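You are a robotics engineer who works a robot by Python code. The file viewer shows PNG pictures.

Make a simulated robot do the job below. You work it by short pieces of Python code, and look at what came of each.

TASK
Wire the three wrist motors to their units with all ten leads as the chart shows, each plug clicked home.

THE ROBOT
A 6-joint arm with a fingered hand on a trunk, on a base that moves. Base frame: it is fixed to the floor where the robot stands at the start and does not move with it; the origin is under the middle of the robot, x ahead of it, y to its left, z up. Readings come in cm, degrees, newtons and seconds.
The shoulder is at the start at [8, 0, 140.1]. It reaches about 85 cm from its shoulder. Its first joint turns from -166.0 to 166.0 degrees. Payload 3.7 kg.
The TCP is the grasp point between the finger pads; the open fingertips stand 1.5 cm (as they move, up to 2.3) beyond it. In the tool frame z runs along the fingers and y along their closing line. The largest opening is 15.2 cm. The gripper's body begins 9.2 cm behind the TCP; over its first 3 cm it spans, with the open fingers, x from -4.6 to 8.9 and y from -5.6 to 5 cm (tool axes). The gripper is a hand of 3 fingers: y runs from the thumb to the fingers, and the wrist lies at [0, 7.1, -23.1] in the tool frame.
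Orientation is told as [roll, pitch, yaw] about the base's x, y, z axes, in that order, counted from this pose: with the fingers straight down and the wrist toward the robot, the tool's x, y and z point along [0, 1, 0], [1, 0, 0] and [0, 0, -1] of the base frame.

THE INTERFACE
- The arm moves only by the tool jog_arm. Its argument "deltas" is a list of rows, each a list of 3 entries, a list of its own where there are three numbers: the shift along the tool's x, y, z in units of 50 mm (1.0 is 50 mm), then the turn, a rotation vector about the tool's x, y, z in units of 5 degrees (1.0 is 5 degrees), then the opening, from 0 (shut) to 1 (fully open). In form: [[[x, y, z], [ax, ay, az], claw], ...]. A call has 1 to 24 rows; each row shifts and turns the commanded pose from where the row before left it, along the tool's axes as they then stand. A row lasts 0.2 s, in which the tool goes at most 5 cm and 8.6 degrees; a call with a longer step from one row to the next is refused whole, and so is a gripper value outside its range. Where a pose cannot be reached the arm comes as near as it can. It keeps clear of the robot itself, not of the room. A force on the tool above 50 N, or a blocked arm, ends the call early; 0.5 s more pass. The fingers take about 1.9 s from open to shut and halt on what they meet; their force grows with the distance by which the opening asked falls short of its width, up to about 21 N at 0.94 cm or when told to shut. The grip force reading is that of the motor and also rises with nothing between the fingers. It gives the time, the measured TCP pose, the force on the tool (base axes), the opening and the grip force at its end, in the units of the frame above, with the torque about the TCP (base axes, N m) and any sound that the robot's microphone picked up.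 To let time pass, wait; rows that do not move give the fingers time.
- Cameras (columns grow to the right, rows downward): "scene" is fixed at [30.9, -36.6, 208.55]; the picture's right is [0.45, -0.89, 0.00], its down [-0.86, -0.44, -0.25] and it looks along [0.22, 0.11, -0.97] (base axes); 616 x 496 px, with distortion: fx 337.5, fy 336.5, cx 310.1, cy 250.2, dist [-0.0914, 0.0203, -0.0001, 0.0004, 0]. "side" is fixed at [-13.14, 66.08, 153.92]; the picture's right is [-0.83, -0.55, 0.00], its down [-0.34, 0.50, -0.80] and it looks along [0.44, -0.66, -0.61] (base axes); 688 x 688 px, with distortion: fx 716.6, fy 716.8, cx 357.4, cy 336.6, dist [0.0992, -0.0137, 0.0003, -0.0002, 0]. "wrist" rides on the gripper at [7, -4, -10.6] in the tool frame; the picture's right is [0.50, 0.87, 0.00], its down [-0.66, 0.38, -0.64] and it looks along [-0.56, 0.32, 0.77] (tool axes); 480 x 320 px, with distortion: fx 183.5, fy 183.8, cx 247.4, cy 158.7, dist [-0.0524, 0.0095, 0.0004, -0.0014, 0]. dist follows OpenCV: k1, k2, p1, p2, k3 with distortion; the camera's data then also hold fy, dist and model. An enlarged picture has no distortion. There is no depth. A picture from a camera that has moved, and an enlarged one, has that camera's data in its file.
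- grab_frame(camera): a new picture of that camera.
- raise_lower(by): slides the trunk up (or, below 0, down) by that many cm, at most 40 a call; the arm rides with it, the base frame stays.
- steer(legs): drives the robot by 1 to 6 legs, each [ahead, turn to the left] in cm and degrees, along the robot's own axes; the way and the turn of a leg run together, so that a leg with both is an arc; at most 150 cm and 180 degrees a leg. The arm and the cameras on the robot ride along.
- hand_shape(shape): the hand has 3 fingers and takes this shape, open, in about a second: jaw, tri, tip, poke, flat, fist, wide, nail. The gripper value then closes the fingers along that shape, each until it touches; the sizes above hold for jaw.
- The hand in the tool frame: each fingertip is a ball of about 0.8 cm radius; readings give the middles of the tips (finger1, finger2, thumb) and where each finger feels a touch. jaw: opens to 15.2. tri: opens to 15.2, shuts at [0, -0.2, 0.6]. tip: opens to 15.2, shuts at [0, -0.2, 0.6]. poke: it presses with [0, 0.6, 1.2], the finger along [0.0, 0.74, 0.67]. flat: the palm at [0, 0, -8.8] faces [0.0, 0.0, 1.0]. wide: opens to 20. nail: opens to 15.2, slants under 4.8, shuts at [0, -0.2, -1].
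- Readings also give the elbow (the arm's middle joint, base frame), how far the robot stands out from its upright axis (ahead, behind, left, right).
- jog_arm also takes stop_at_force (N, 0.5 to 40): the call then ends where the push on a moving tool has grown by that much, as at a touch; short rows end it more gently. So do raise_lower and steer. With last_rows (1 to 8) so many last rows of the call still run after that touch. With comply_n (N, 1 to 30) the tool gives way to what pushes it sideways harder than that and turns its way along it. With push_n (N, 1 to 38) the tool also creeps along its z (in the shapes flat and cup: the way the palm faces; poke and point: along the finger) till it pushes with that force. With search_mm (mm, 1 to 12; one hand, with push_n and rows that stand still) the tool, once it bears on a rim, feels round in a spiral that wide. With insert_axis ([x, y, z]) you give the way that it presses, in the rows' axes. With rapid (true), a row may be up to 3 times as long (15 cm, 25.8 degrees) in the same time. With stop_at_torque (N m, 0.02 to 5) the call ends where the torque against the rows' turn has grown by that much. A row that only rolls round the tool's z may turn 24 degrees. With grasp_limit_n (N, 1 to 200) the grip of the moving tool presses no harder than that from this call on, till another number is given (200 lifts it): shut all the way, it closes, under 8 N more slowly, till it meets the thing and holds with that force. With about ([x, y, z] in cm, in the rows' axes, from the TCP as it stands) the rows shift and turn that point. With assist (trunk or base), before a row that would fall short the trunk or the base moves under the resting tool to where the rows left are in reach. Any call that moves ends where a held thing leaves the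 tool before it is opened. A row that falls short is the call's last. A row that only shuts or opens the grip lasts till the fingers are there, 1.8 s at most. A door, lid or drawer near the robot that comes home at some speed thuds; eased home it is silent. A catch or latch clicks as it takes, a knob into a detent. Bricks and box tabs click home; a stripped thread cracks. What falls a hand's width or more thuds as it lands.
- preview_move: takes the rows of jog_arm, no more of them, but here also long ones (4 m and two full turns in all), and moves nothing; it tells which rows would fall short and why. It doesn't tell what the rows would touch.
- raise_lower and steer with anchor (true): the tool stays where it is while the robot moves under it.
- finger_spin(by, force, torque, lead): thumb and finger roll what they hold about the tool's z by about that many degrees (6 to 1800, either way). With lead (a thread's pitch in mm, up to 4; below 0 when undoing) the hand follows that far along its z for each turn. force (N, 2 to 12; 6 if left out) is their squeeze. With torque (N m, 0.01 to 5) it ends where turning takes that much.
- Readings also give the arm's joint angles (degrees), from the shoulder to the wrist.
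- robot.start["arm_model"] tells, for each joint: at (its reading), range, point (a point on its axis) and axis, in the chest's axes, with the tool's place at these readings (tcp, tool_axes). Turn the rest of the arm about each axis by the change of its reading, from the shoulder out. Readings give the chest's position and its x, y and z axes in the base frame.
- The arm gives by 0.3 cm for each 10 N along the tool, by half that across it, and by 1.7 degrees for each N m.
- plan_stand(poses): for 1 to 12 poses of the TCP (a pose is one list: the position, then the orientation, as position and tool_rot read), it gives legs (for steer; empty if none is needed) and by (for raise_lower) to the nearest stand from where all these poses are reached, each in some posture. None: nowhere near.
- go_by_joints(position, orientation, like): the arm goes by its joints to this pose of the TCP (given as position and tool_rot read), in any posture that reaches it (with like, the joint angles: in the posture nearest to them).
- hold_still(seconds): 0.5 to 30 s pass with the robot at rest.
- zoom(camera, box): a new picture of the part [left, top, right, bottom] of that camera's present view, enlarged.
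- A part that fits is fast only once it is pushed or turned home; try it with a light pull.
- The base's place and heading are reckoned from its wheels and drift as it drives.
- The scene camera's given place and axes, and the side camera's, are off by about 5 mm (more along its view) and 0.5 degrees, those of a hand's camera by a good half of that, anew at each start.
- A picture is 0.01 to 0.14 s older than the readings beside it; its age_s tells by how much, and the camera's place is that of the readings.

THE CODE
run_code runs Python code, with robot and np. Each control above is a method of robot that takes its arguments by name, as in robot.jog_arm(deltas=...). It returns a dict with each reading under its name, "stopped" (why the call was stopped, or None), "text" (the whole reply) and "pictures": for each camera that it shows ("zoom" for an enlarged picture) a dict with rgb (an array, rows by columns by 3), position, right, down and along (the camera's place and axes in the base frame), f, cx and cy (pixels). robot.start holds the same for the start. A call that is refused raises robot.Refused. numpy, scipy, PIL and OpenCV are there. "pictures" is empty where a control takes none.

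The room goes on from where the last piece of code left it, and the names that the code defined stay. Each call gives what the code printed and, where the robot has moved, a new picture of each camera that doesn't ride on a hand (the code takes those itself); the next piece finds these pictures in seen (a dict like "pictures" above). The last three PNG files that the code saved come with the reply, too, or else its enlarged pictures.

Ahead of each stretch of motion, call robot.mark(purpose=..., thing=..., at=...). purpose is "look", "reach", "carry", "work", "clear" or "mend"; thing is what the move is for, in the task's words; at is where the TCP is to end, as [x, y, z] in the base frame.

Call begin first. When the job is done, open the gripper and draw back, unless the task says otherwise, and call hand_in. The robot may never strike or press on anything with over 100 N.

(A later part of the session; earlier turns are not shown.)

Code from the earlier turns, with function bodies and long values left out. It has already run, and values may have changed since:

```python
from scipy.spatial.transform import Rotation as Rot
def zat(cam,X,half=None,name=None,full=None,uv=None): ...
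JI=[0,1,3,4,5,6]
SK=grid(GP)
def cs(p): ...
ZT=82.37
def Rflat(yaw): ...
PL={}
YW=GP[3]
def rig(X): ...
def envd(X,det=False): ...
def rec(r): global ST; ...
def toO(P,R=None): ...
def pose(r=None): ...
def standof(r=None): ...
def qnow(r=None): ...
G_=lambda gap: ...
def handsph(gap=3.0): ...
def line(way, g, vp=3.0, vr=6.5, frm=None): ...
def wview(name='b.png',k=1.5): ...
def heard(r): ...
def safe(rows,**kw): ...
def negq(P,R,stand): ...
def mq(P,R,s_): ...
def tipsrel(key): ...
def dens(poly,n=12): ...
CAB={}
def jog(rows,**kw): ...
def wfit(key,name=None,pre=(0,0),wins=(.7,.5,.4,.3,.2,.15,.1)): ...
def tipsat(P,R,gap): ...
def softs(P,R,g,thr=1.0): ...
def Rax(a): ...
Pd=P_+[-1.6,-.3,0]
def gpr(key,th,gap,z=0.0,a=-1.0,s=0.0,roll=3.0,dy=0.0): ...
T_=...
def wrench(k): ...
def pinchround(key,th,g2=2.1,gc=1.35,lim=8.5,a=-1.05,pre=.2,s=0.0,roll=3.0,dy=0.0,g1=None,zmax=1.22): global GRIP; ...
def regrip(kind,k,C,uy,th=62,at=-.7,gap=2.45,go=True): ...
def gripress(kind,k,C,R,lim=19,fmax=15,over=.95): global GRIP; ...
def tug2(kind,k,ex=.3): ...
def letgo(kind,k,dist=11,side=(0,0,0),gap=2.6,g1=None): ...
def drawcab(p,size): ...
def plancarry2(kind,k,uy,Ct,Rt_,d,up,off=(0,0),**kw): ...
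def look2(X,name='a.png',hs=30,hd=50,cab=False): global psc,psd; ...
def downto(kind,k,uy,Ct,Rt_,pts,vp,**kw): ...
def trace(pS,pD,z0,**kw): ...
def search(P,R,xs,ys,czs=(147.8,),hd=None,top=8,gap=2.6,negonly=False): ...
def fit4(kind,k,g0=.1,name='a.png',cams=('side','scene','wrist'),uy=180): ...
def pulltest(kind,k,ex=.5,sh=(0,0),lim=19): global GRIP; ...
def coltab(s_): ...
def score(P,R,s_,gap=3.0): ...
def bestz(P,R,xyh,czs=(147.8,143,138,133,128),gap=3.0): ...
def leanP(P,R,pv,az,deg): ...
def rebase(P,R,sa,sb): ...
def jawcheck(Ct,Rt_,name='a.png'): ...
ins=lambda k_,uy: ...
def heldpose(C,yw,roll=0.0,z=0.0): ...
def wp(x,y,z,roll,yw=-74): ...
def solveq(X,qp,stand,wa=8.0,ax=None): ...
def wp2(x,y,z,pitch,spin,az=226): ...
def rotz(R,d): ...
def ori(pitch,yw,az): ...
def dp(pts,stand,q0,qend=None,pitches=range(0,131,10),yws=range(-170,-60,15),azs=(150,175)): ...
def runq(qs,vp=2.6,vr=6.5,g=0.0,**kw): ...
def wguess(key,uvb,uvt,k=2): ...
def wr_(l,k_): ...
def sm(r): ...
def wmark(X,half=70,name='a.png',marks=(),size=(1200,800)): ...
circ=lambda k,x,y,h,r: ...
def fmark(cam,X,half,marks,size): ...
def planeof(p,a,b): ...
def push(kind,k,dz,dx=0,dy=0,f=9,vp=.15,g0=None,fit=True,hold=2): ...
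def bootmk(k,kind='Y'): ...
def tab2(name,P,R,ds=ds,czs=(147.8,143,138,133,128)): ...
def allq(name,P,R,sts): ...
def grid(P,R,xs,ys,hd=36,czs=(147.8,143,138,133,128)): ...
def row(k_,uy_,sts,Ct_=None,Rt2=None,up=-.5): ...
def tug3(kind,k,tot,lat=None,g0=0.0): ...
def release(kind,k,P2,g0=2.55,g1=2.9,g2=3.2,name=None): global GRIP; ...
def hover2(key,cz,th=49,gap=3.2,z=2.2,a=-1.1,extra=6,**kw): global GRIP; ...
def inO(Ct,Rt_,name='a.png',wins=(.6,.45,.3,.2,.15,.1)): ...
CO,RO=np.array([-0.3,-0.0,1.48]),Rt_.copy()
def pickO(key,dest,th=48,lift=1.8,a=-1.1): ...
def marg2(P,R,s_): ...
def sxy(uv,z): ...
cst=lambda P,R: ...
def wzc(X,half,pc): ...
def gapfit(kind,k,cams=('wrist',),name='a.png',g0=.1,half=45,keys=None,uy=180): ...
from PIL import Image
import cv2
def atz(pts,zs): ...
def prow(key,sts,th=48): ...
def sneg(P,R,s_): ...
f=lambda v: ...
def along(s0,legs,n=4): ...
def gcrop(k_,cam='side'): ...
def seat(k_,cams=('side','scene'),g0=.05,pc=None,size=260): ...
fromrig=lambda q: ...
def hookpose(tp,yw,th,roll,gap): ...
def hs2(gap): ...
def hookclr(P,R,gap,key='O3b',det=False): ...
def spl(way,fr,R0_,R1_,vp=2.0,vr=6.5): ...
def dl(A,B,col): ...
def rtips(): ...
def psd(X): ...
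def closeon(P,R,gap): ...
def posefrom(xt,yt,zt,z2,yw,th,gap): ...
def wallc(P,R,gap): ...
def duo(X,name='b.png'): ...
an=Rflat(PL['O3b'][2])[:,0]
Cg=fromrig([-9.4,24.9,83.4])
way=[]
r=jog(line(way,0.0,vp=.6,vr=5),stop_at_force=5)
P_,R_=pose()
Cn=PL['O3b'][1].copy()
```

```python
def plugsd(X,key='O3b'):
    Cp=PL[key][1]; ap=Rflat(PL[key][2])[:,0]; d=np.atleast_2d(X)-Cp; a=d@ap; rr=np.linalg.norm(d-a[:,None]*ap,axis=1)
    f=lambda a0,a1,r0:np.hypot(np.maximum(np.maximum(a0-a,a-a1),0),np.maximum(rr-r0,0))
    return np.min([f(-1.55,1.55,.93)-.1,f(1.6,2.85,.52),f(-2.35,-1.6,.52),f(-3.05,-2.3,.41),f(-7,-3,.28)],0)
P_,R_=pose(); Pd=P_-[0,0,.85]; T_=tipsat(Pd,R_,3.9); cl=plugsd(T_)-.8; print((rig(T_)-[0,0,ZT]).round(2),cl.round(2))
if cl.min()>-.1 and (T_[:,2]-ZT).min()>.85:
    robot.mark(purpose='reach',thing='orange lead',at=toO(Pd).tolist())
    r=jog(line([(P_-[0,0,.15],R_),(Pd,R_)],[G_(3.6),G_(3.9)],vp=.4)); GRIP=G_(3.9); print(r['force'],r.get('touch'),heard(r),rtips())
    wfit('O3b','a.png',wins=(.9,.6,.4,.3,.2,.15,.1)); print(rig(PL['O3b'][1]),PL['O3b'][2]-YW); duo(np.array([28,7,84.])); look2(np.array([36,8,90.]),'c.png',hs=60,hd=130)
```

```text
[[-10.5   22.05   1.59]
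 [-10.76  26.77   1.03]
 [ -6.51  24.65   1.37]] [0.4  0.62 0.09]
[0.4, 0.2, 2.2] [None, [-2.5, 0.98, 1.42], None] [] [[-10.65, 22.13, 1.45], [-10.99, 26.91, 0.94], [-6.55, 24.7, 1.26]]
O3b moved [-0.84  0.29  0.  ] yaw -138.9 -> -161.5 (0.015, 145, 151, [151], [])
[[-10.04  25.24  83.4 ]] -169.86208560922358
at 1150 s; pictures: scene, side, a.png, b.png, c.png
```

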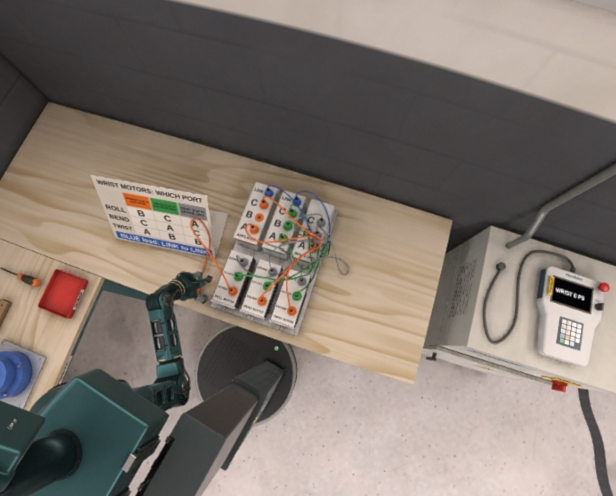

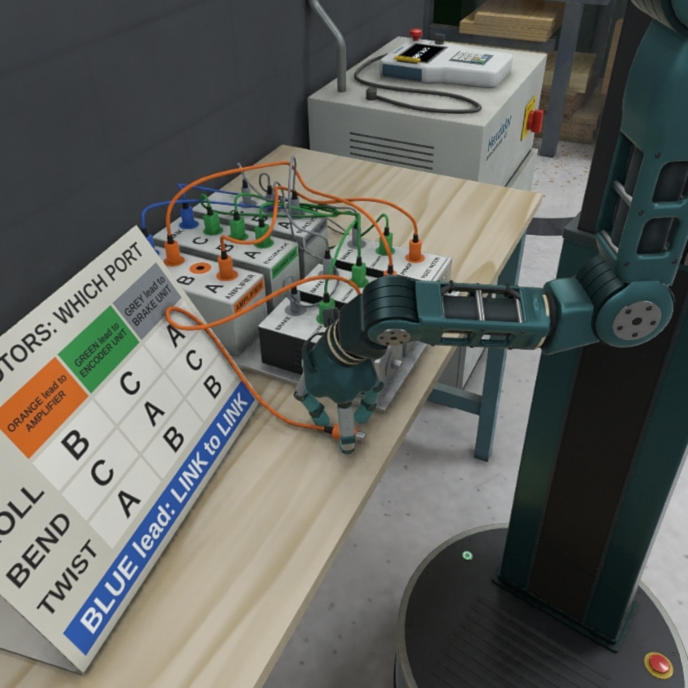

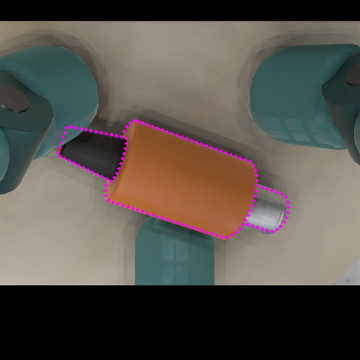

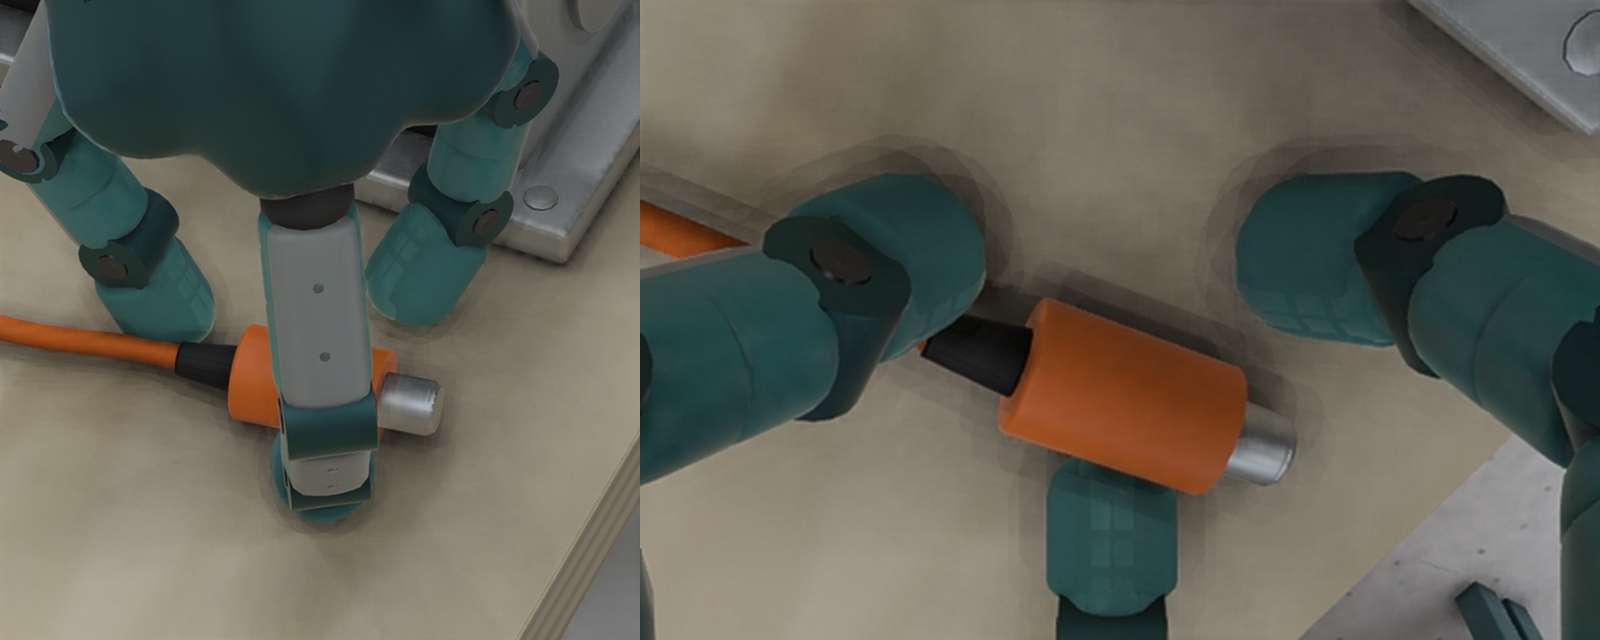

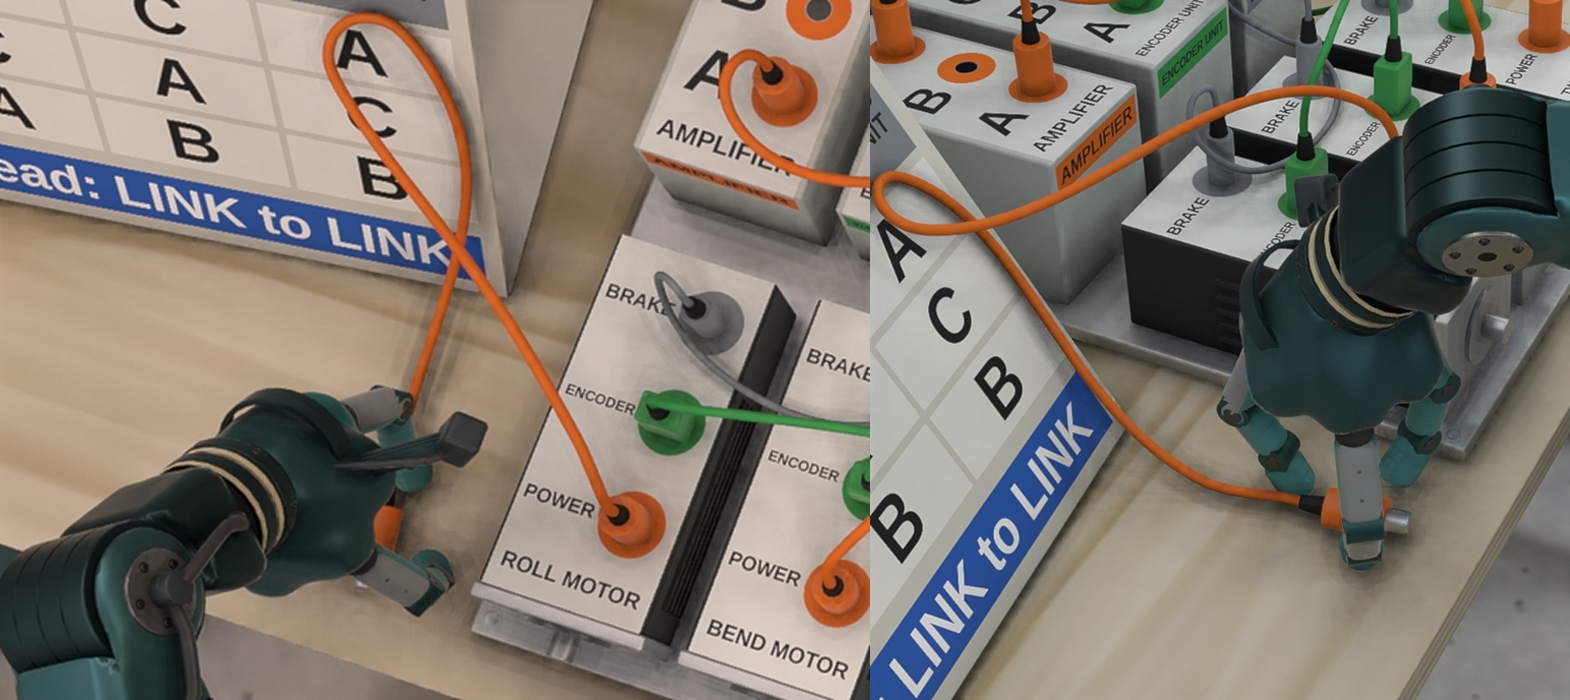

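```python
S1=trace([(619,515),(605,492),(580,440),(545,380),(500,312),(455,248),(410,192),(365,135),(335,90),(329,55),(342,28),(368,18)],[(1400,150),(1385,112),(1350,95),(1310,90),(1260,100),(1200,127),(1130,165),(1060,202),(1000,224),(950,231),(905,222),(880,200),(878,182)],[95,98.5,100,101,100.5,100,99.5,99.5,100])
S2=trace([(398,30),(425,65),(452,110),(466,165),(465,220),(455,275),(437,330),(415,390)],[(895,177),(930,187),(970,215),(1010,268),(1050,330),(1090,390),(1130,438),(1180,472),(1230,490),(1298,503)],[100,98,95,91,87,84,83])
CAB['O3']=np.vstack([S1,S2,PL['O3b'][1]-Rflat(PL['O3b'][2])[:,0]*np.array([[5],[3.1]])]); print(CAB['O3'].round(1).tolist()); L1_=dens(CAB['O3'][:14],4)
s_=standof()
for dy in (0,5,10,15):
  for th in (48,45):
    P,R=gpr('O3b',th,2.9,0,-1.1,0,2.5,dy); H=handsph(2.9); X=P+H[:,:3]@R.T; X=np.vstack([X,P+R@[0,7.1,-23.1]]); rad=np.r_[H[:,3],5.2]
    d=np.linalg.norm(X[:,None]-L1_[None],axis=2).min(1)-rad-.28; ch=envd(X,True)['chart']-rad
    print(dy,th,'lead',d[18:].round(1),'chart %.1f'%ch.min(),[mq(P,R,(*s_[:3],cz)) for cz in (141,139,137.5,136)])
```

```text
[[33.8, -6.0, 96.0], [34.4, -5.3, 97.8], [36.0, -3.5, 99.4], [37.7, -0.8, 100.1], [39.6, 2.9, 99.7], [41.4, 6.8, 98.7], [42.9, 10.4, 98.1], [44.4, 13.9, 98.1], [45.6, 16.2, 98.7], [46.9, 17.1, 99.3], [48.3, 17.0, 99.8], [49.4, 16.2, 99.6], [49.5, 14.7, 99.4], [48.8, 13.2, 98.0], [47.8, 11.8, 95.6], [46.1, 11.2, 92.1], [43.9, 11.1, 88.7], [41.3, 11.1, 85.8], [38.4, 11.1, 84.0], [35.1, 10.7, 83.3], [31.8, 9.6, 83.4], [30.0, 9.0, 83.4]]
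0 48 lead [4.1 2.1 3.9 3.5 1.4 2.4] chart 3.6 ['    --    ', ' 12/  4/ 1', '  6/  4/ 1', '  2/  4/ 1']
0 45 lead [4.2 2.3 4.1 3.7 2.1 3.4] chart 4.9 [' 15/  5/ 2', '  8/  5/ 2', '  4/  5/ 2', '  1/  5/ 2']
5 48 lead [4.6 2.8 3.7 3.5 2.5 3.7] chart 4.3 ['    --    ', ' 12/  4/ 3', '  7/  4/ 3', '  3/  4/ 3']
5 45 lead [4.6 3.  3.9 3.8 3.2 4.6] chart 5.2 [' 16/  6/ 4', '  9/  6/ 4', '  6/  6/ 4', '  2/  6/ 4']
10 48 lead [5.  3.6 3.7 3.7 3.6 5.1] chart 4.7 ['    --    ', ' 13/  5/ 4', '  8/  5/ 4', '  4/  5/ 4']
10 45 lead [5.1 3.8 3.9 3.9 4.2 5.9] chart 5.4 [' 16/  6/ 5', ' 10/  6/ 5', '  7/  6/ 5', '  3/  6/ 5']
15 48 lead [5.6 4.4 3.6 3.9 4.8 6.5] chart 5.0 ['  8/  6/ 5', ' 13/  6/ 5', '  9/  6/ 5', '  5/  6/ 5']
15 45 lead [5.6 4.6 3.8 4.1 5.4 7.2] chart 5.6 [' 17/  7/ 6', ' 11/  7/ 6', '  8/  7/ 6', '  5/  7/ 6']
at 1150 s; pictures: none, as the robot has not moved
```

```python
P_,R_=pose(); Pt,Rt=gpr('O3b',48,3.1,.3,-1.1,0,2.5,8); rv=Rot.from_matrix(R_.T@Rt).as_rotvec(); print(np.degrees(np.linalg.norm(rv)))
mA=tipsat(P_,R_,3.9)[1:].mean(0); mB=tipsat(Pt,Rt,3.1)[1:].mean(0); way=[];gs=[]; s2=(*standof()[:3],139.6); ok=True
for t,g in ((.12,3.9),(.3,3.9),(.5,3.8),(.7,3.6),(.88,3.3),(1,3.1)):
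    R=R_@Rot.from_rotvec(rv*t).as_matrix(); P=mA+(mB-mA)*t+[0,0,.35*min(1,t*6,(1-t)*3)]-tipsat(np.zeros(3),R,g)[1:].mean(0); way.append((P,R)); gs.append(G_(g)); w_,pl,tb=wallc(P,R,g); T_=tipsat(P,R,g)
    print(t,'wall %.2f plate %.2f table %.2f'%(w_.min(),pl.min(),tb.min()),(plugsd(T_)-.8).round(2),(T_[:,2]-ZT).round(2),softs(P,R,g,1.5)[0],mq(P,R,s2)); ok&=bool(tb.min()>.05 and w_.min()>.5 and negq(P,R,s2) is not None)
print(ok,mq(P_,R_,s2))
if ok:
    robot.mark(purpose='reach',thing='orange lead',at=toO(Pt).tolist())
    r=rec(robot.raise_lower(by=float(139.6-standof()[3]),anchor=True)); print(r['stopped'],r['force'],pose()[0]-P_,standof())
    r=safe(line(way,gs,vp=.8,vr=6)); GRIP=G_(3.1); print(r['force'],r.get('touch'),heard(r),rtips(),qnow())
    wfit('O3b','a.png',wins=(.9,.6,.4,.3,.2,.15,.1)); print(rig(PL['O3b'][1]),PL['O3b'][2]-YW,tipsrel('O3b')); duo(np.array([28,7,84.])); look2(np.array([36,8,90.]),'c.png',hs=60,hd=130)
```

```text
63.3781597136721
0.12 wall 2.34 plate 2.53 table 0.55 [1.14 0.05 0.19] [2.15 1.35 1.51] {'O3': (0.2, 12)}  23/ 16/14
0.3 wall 3.33 plate 3.27 table 0.77 [1.09 0.31 0.43] [2.83 1.58 1.57] {'O3': (0.5, 12)}  27/ 16/15
0.5 wall 4.28 plate 4.14 table 0.75 [1.13 0.49 0.37] [3.44 1.68 1.59] {'O3': (0.8, 12)}  19/ 16/13
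0.7 wall 4.81 plate 3.59 table 0.75 [1.23 0.55 0.25] [3.9  1.68 1.62] {'O3': (1.1, 12)}  13/ 12/10
0.88 wall 4.44 plate 3.15 table 0.57 [1.19 0.45 0.14] [4.02 1.48 1.54] {'O3': (1.3, 12)}  11/  8/ 6
1 wall 4.22 plate 2.89 table 0.38 [1.18 0.36 0.09] [4.04 1.33 1.51] {'O3': (1.4, 12)}  13/  5/ 3
True  19/ 15/13
None [0.1, 0.9, 2.9] [-0.03  0.02  0.02] (np.float64(0.062270260878560135), np.float64(-15.43168504160027), 88.081696683798, np.float64(139.85496104446088))
[0.4, 0.0, -0.2] None [] [[-11.52, 24.9, 4.0], [-9.88, 27.47, 1.28], [-8.51, 23.55, 1.5]] [  50.8   38.1    0.    32.   -31.4 -100.9 -120.6]
O3b moved [-1.02 -0.16  0.  ] yaw -161.5 -> 179.7 (0.02, 95, 104, [104], [])
[[-11.07  25.23  83.4 ]] 171.26127118341952 [[0.39, 0.39, 4.0], [-0.84, -2.39, 1.28], [-2.79, 1.28, 1.5]]
at 1154 s; pictures: scene, side, a.png, b.png, c.png
```

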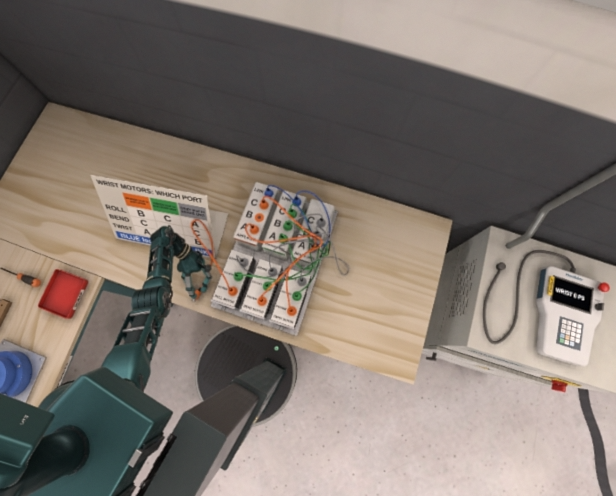

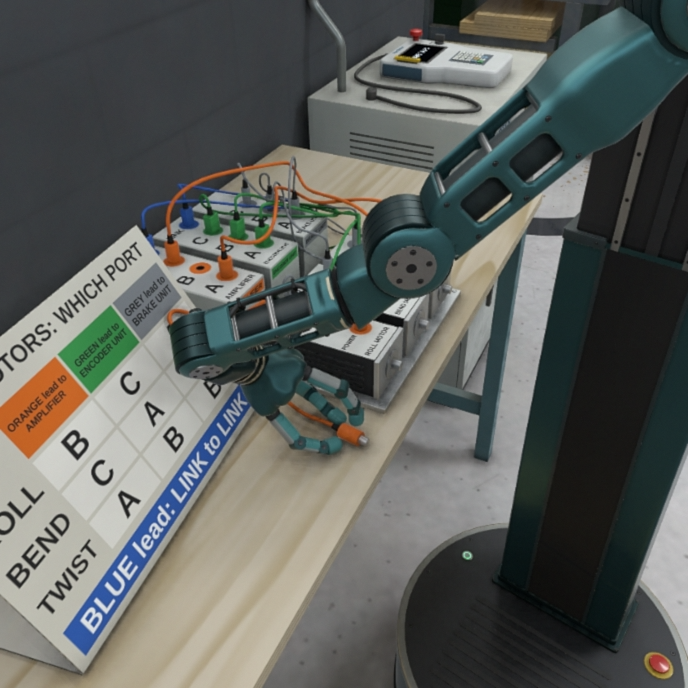

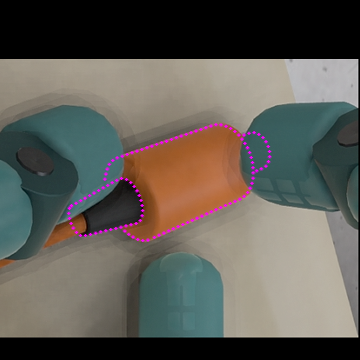

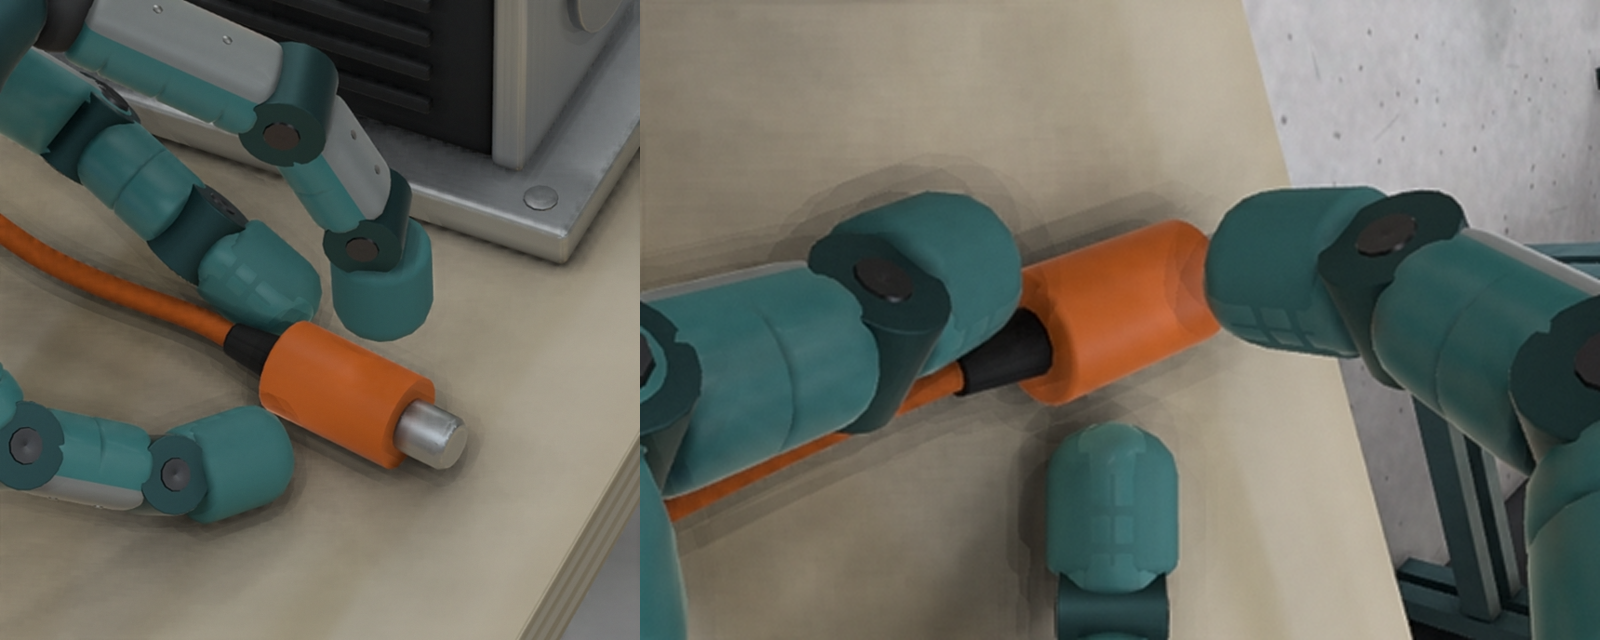

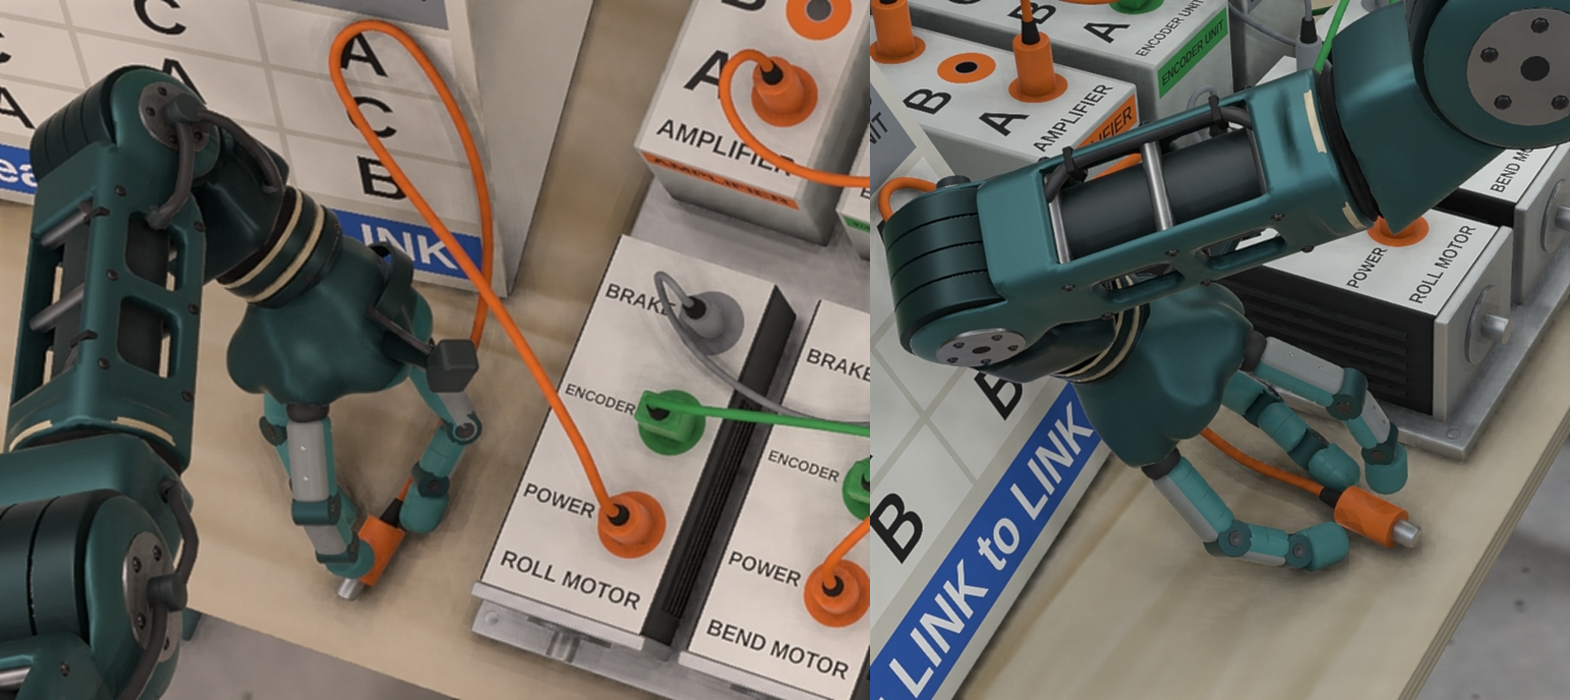

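```python
s_=standof()
for dy in (0,5,10,15,20):
  for th in (48,46):
    P,R=gpr('O3b',th,2.9,0,-1.1,0,2.5,dy); H=handsph(2.9); X=P+H[:,:3]@R.T; X=np.vstack([X,P+R@[0,7.1,-23.1]]); rad=np.r_[H[:,3],5.2]
    d=np.linalg.norm(X[:,None]-L1_[None],axis=2).min(1)-rad-.28; ch=envd(X,True)['chart']-rad; q=negq(P,R,s_); w_,pl,tb=wallc(P,R,2.9)
    print(dy,th,'lead',d[18:].round(1),'chart %.1f(%d)'%(ch.min(),ch.argmin()),'wall %.1f plate %.1f'%(w_.min(),pl.min()),mq(P,R,s_),None if q is None else q[JI].round())
P,R=pose(); X=np.vstack([P+handsph(3.1)[:,:3]@R.T,P+R@[0,7.1,-23.1]]); print((envd(X,True)['chart']-rad)[18:].round(1))
p=cs(zat('scene',np.array([31,8,84.]),half=22)); Image.fromarray(cv2.resize(p['rgb'],(1232,992),interpolation=cv2.INTER_CUBIC)).save('a.png'); wview('b.png',2.5)
```

```text
0 48 lead [ 3.9  1.1  4.8  4.4 -1.3 -0.2] chart 3.1(23) wall 1.3 plate 1.3   6/  3/ 0 [  60.   37.   34.  -22. -109. -106.]
0 46 lead [ 3.9  1.2  4.9  4.6 -0.6  0.6] chart 3.9(23) wall 1.4 plate 1.3   4/  4/ 1 [  59.   34.   41.  -23. -111. -106.]
5 48 lead [ 4.   1.4  4.8  4.3 -0.5  0.3] chart 3.3(23) wall 1.8 plate 1.5   8/  3/ 0 [  58.   37.   34.  -23. -107. -108.]
5 46 lead [4.1 1.6 4.9 4.5 0.2 1.2] chart 4.2(23) wall 1.8 plate 1.5   5/  4/ 1 [  58.   34.   41.  -24. -110. -109.]
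10 48 lead [4.3 1.9 4.7 4.2 0.5 1.2] chart 3.7(23) wall 2.3 plate 1.8   9/  4/ 0 [  56.   37.   34.  -25. -106. -111.]
10 46 lead [4.3 2.  4.9 4.4 1.  2. ] chart 4.5(23) wall 2.3 plate 1.8   6/  5/ 1 [  56.   34.   41.  -26. -109. -112.]
15 48 lead [4.6 2.4 4.6 4.2 1.4 2.2] chart 4.1(23) wall 2.9 plate 2.1  10/  4/ 1 [  54.   37.   34.  -27. -105. -114.]
15 46 lead [4.6 2.6 4.8 4.4 2.  3. ] chart 5.0(23) wall 2.9 plate 2.1   8/  5/ 2 [  54.   34.   42.  -28. -107. -115.]
20 48 lead [5.  3.1 4.5 4.2 2.5 3.5] chart 4.7(23) wall 3.5 plate 2.4  11/  5/ 2 [  53.   36.   36.  -29. -104. -117.]
20 46 lead [5.  3.2 4.7 4.4 3.  4.1] chart 5.5(23) wall 3.5 plate 2.4   9/  6/ 3 [  52.   33.   43.  -30. -106. -118.]
[ 5.1  4.9 11.2  9.9  5.1  5. ]
at 1154 s; pictures: a.png, b.png
```

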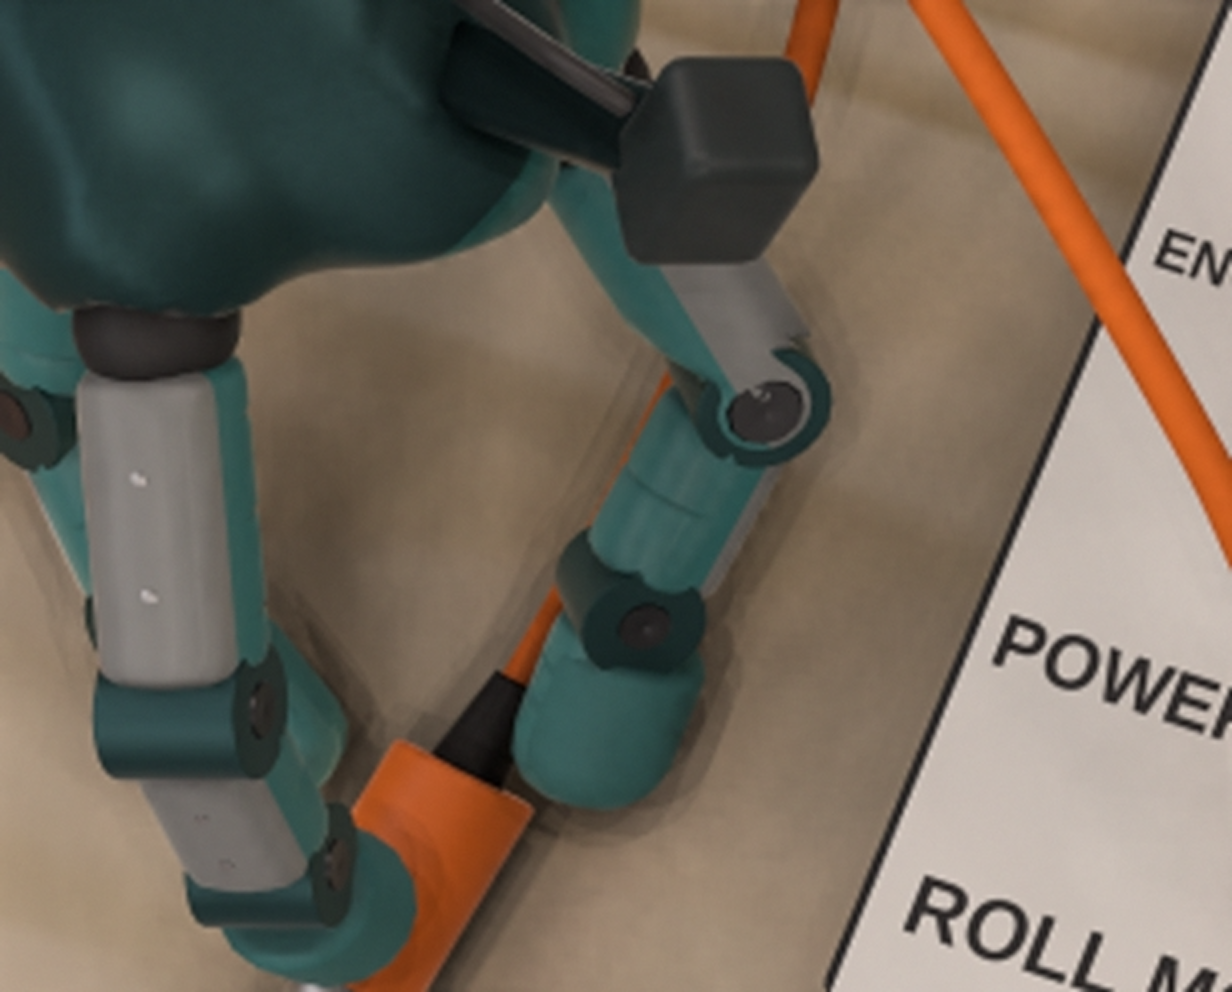

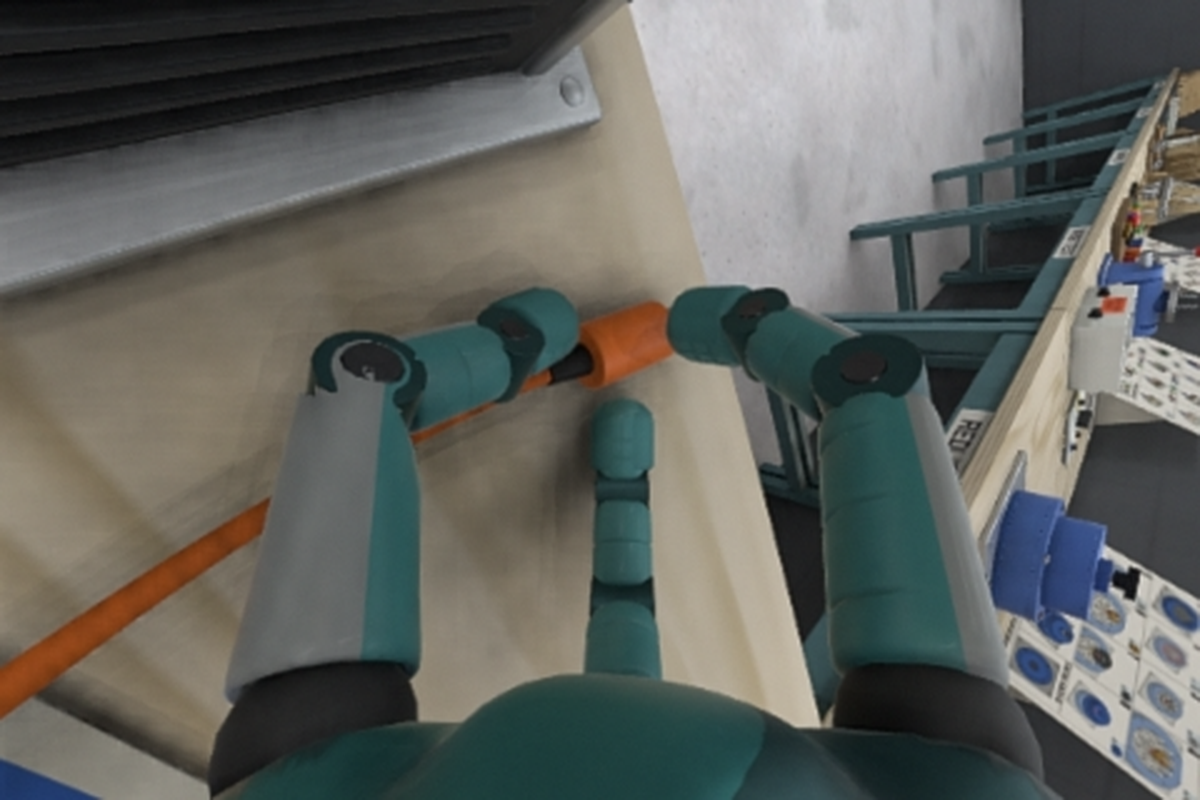

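```python
P_,R_=pose(); m0=tipsat(P_,R_,3.1)[1:].mean(0); sdir=Rflat(PL['O3b'][2])[:,1]; adir=Rflat(PL['O3b'][2])[:,0]
def turnabout(dyaw,sh,g):
    R=Rflat(dyaw)@R_; return m0+sh-tipsat(np.zeros(3),R,g)[1:].mean(0),R
way=[turnabout(-3,sdir*.5,3.8),turnabout(-12,sdir*.7+adir*.15,3.8)]
for P,R in way: print((((tipsat(P,R,3.8)-PL['O3b'][1])@Rflat(PL['O3b'][2]))+[0,0,1.03]).round(2).tolist(),(plugsd(tipsat(P,R,3.8))-.8).round(2),[x.min().round(2) for x in wallc(P,R,3.8)],mq(P,R,standof()))
r=jog(line(way,G_(3.8),vp=.5,vr=4.5)); GRIP=G_(3.8); print(r['force'],r.get('touch'),heard(r),rtips(),qnow())
wfit('O3b','a.png',wins=(.9,.6,.4,.3,.2,.15,.1)); print(rig(PL['O3b'][1]),PL['O3b'][2]-YW,tipsrel('O3b')); duo(np.array([28,7,84.]))
```

```text
[[0.72, 0.88, 4.44], [-0.88, -2.21, 1.32], [-2.74, 2.07, 1.54]] [1.69 0.4  0.79] [np.float64(3.17), np.float64(1.93), np.float64(0.37)]  11/  5/ 3
[[0.99, 0.67, 4.44], [-1.08, -2.13, 1.32], [-2.25, 2.39, 1.54]] [1.65 0.32 0.77] [np.float64(2.11), np.float64(1.36), np.float64(0.37)]   9/  4/ 1
[-1.1, -0.1, -1.0] None [] [[-11.84, 24.84, 4.39], [-9.54, 27.3, 1.23], [-8.9, 22.42, 1.53]] [  55.2   37.5    0.    33.8  -27.7 -105.2 -114.8]
O3b moved [0.21 0.04 0.  ] yaw 179.7 -> 179.7 (0.024, 141, 148, [148], [])
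[[-10.86  25.24  83.4 ]] 171.26774478924244 [[0.9, 0.55, 4.39], [-1.0, -2.23, 1.23], [-2.37, 2.5, 1.53]]
at 1156 s; pictures: scene, side, a.png, b.png
```

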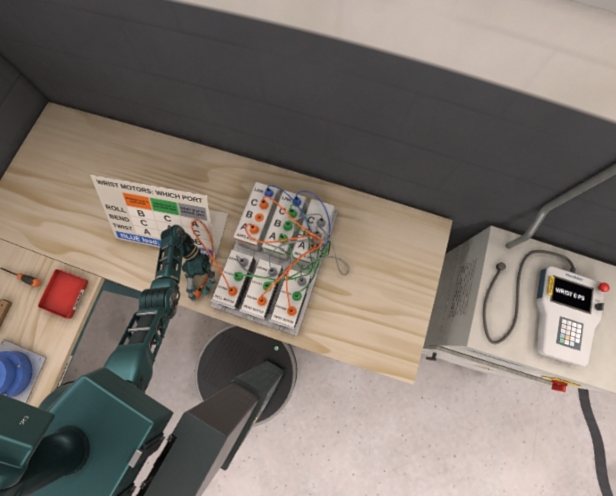

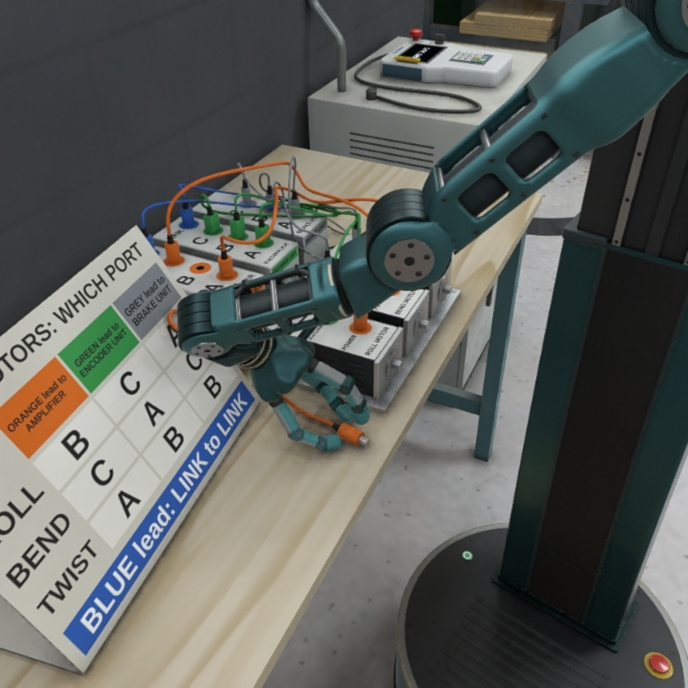

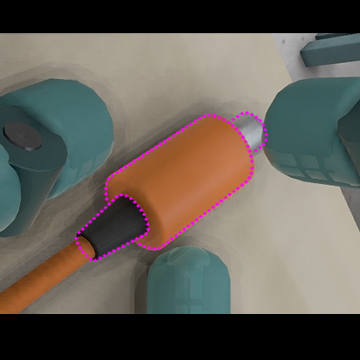

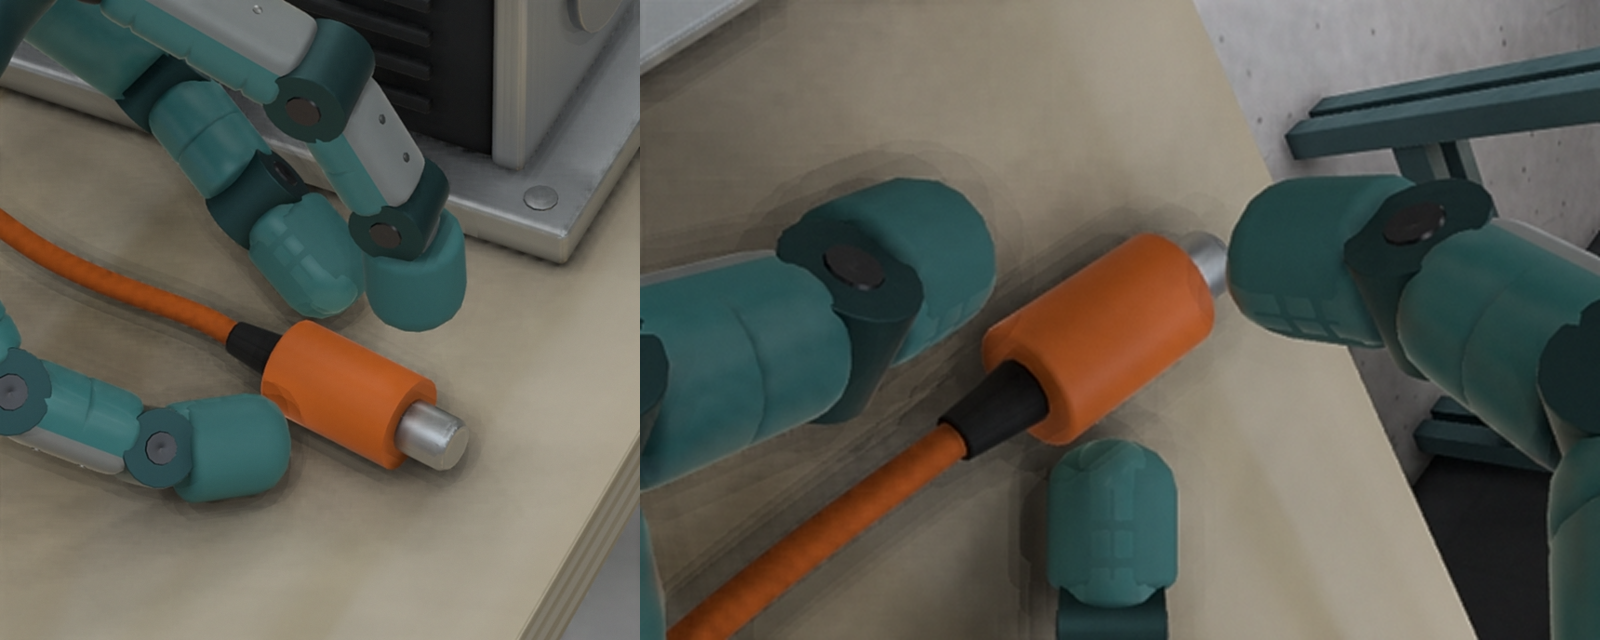

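```python
key='O3b'; Pg,Rg=gpr(key,48,2.9,.3,-1.1,0,2.5,3); print(mq(Pg,Rg,standof()),[x.min().round(2) for x in wallc(Pg,Rg,2.9)])
P_,R_=pose(); Rm=R_@Rot.from_rotvec(Rot.from_matrix(R_.T@Rg).as_rotvec()*.6).as_matrix(); mB=tipsat(Pg,Rg,2.9)[1:].mean(0); mA=tipsat(P_,R_,3.8)[1:].mean(0); Pm=mA+(mB-mA)*.6-tipsat(np.zeros(3),Rm,3.5)[1:].mean(0)
print((plugsd(tipsat(Pm,Rm,3.5))-.8).round(2))
r=jog(line([(Pm,Rm),(Pg,Rg)],[G_(3.5),G_(2.9)],vp=.45,vr=4),stop_at_force=3); GRIP=G_(2.9); print(r['force'],r.get('touch'),qnow())
wfit(key,'b.png',wins=(.4,.3,.2,.15,.1)); print(tipsrel(key)); look2(np.array([36,8,90.]),'c.png',hs=60,hd=130)
```

```text
7/  3/ 0 [np.float64(1.63), np.float64(1.52), np.float64(0.39)]
[1.42 0.37 0.42]
[-0.8, 1.1, -0.2] None [  58.8   37.9    0.    32.4  -23.  -107.6 -107.2]
O3b moved [-0.   0.1  0. ] yaw 179.7 -> -179.6 (0.019, 125, 135, [135], [])
[[1.0, 0.01, 3.96], [-1.09, -1.81, 1.3], [-1.3, 1.92, 1.48]]
at 1158 s; pictures: scene, side, b.png, c.png
```

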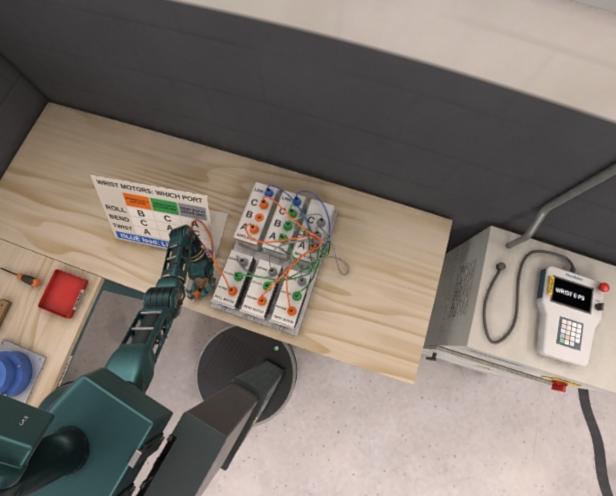

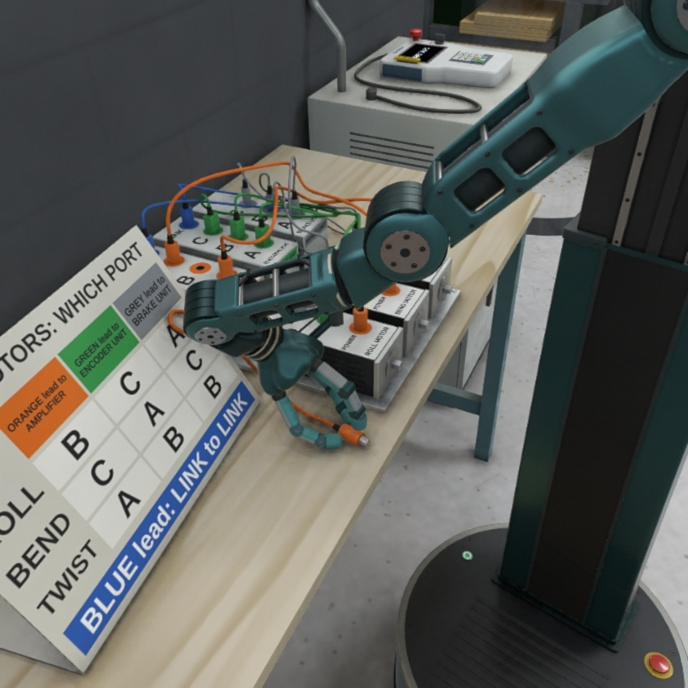

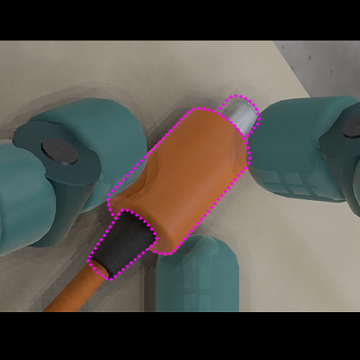

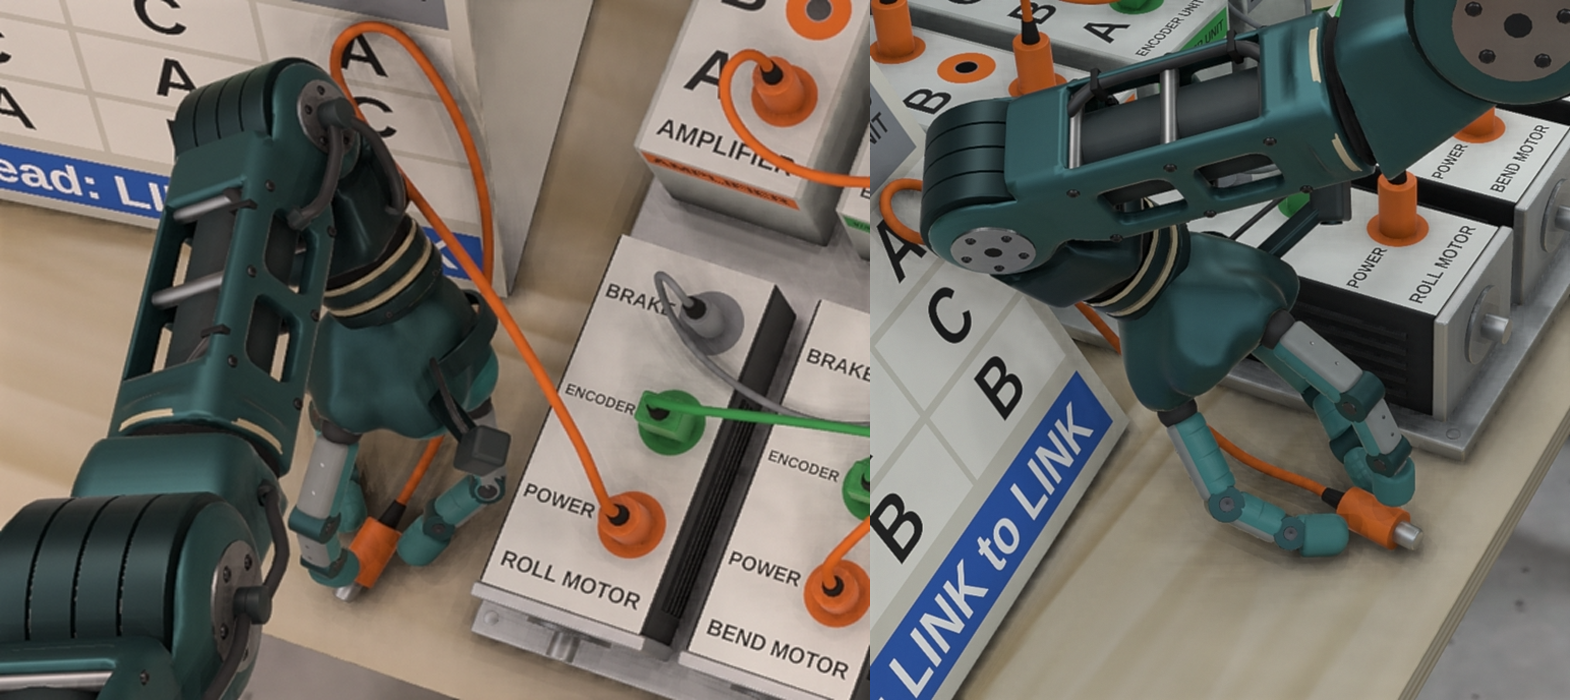

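```python
okp=pinchround(key,48,g2=2.9,gc=1.5,lim=12,a=-1.1,dy=2,pre=.2,roll=2.5)
if okp:
    robot.mark(purpose='carry',thing='orange lead',at=toO(SK['ampB']+[0,0,3]).tolist())
    P_,R_=pose(); way=[(P_+[0,0,.6],R_),(P_+[0,0,1.8],Rflat(8)@R_)]; print([mq(P,R,standof()) for P,R in way])
    r=jog(line(way,0.0,vp=.6,vr=4)); print(r['force'],sm(r),qnow())
    Ct,Rt_=inO(CO,RO); wview('c.png',2)
```

```text
STOPPED: stopped in row 5: the force on the tool changed by as much as was aske
[[1.17, -0.11, 3.53], [-0.89, -2.0, 0.95], [-1.14, 1.87, 1.04]] [0.4, 0.4, 1.2] [None, [-2.75, 1.01, 1.08], None] 3.88
[[0.23, -0.12, 2.79], [-0.81, -1.63, 1.04], [-0.93, 1.56, 1.05]] [0.37, 0.52, 4.27] [[0.63, 0.8, 1.21], [-1.24, 0.39, 0.58], [-0.35, -1.38, 0.6]] 2.08 11.7 3.19
['  7/  3/-0', '  4/  4/ 1']
[0.3, -0.3, -1.8] (1163.6, 3.19, np.float64(1.96), 2.02, 7.8, [True, True, True], [25.6, 8.1, 85.7], [[0.81, 0.49, 0.29], [-1.48, 0.97, 0.6], [0.03, -1.84, 0.66]]) [  55.9   34.8    0.    41.5  -26.5 -111.3 -114. ]
in hand [-0.03  0.03  1.66] (0.008, 100, 108, [108], []) theta 53.7 side 1.5 roll 2.1 tips(a,s,u) [[-0.54, 0.06, 1.58], [-1.28, -1.58, 0.05], [-1.37, 1.6, -0.18]]
theta 53.7 side 1.5 roll -1.1 tips(a,s,u) [[-0.54, -0.03, 1.58], [-1.28, -1.58, -0.03], [-1.37, 1.61, -0.09]] [([-0.23, -0.22, 0.93], 77), ([-1.35, -0.91, -0.04], -3), ([-1.39, 1.04, -0.02], -1)]
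at 1164 s; pictures: scene, side, a.png, c.png
```

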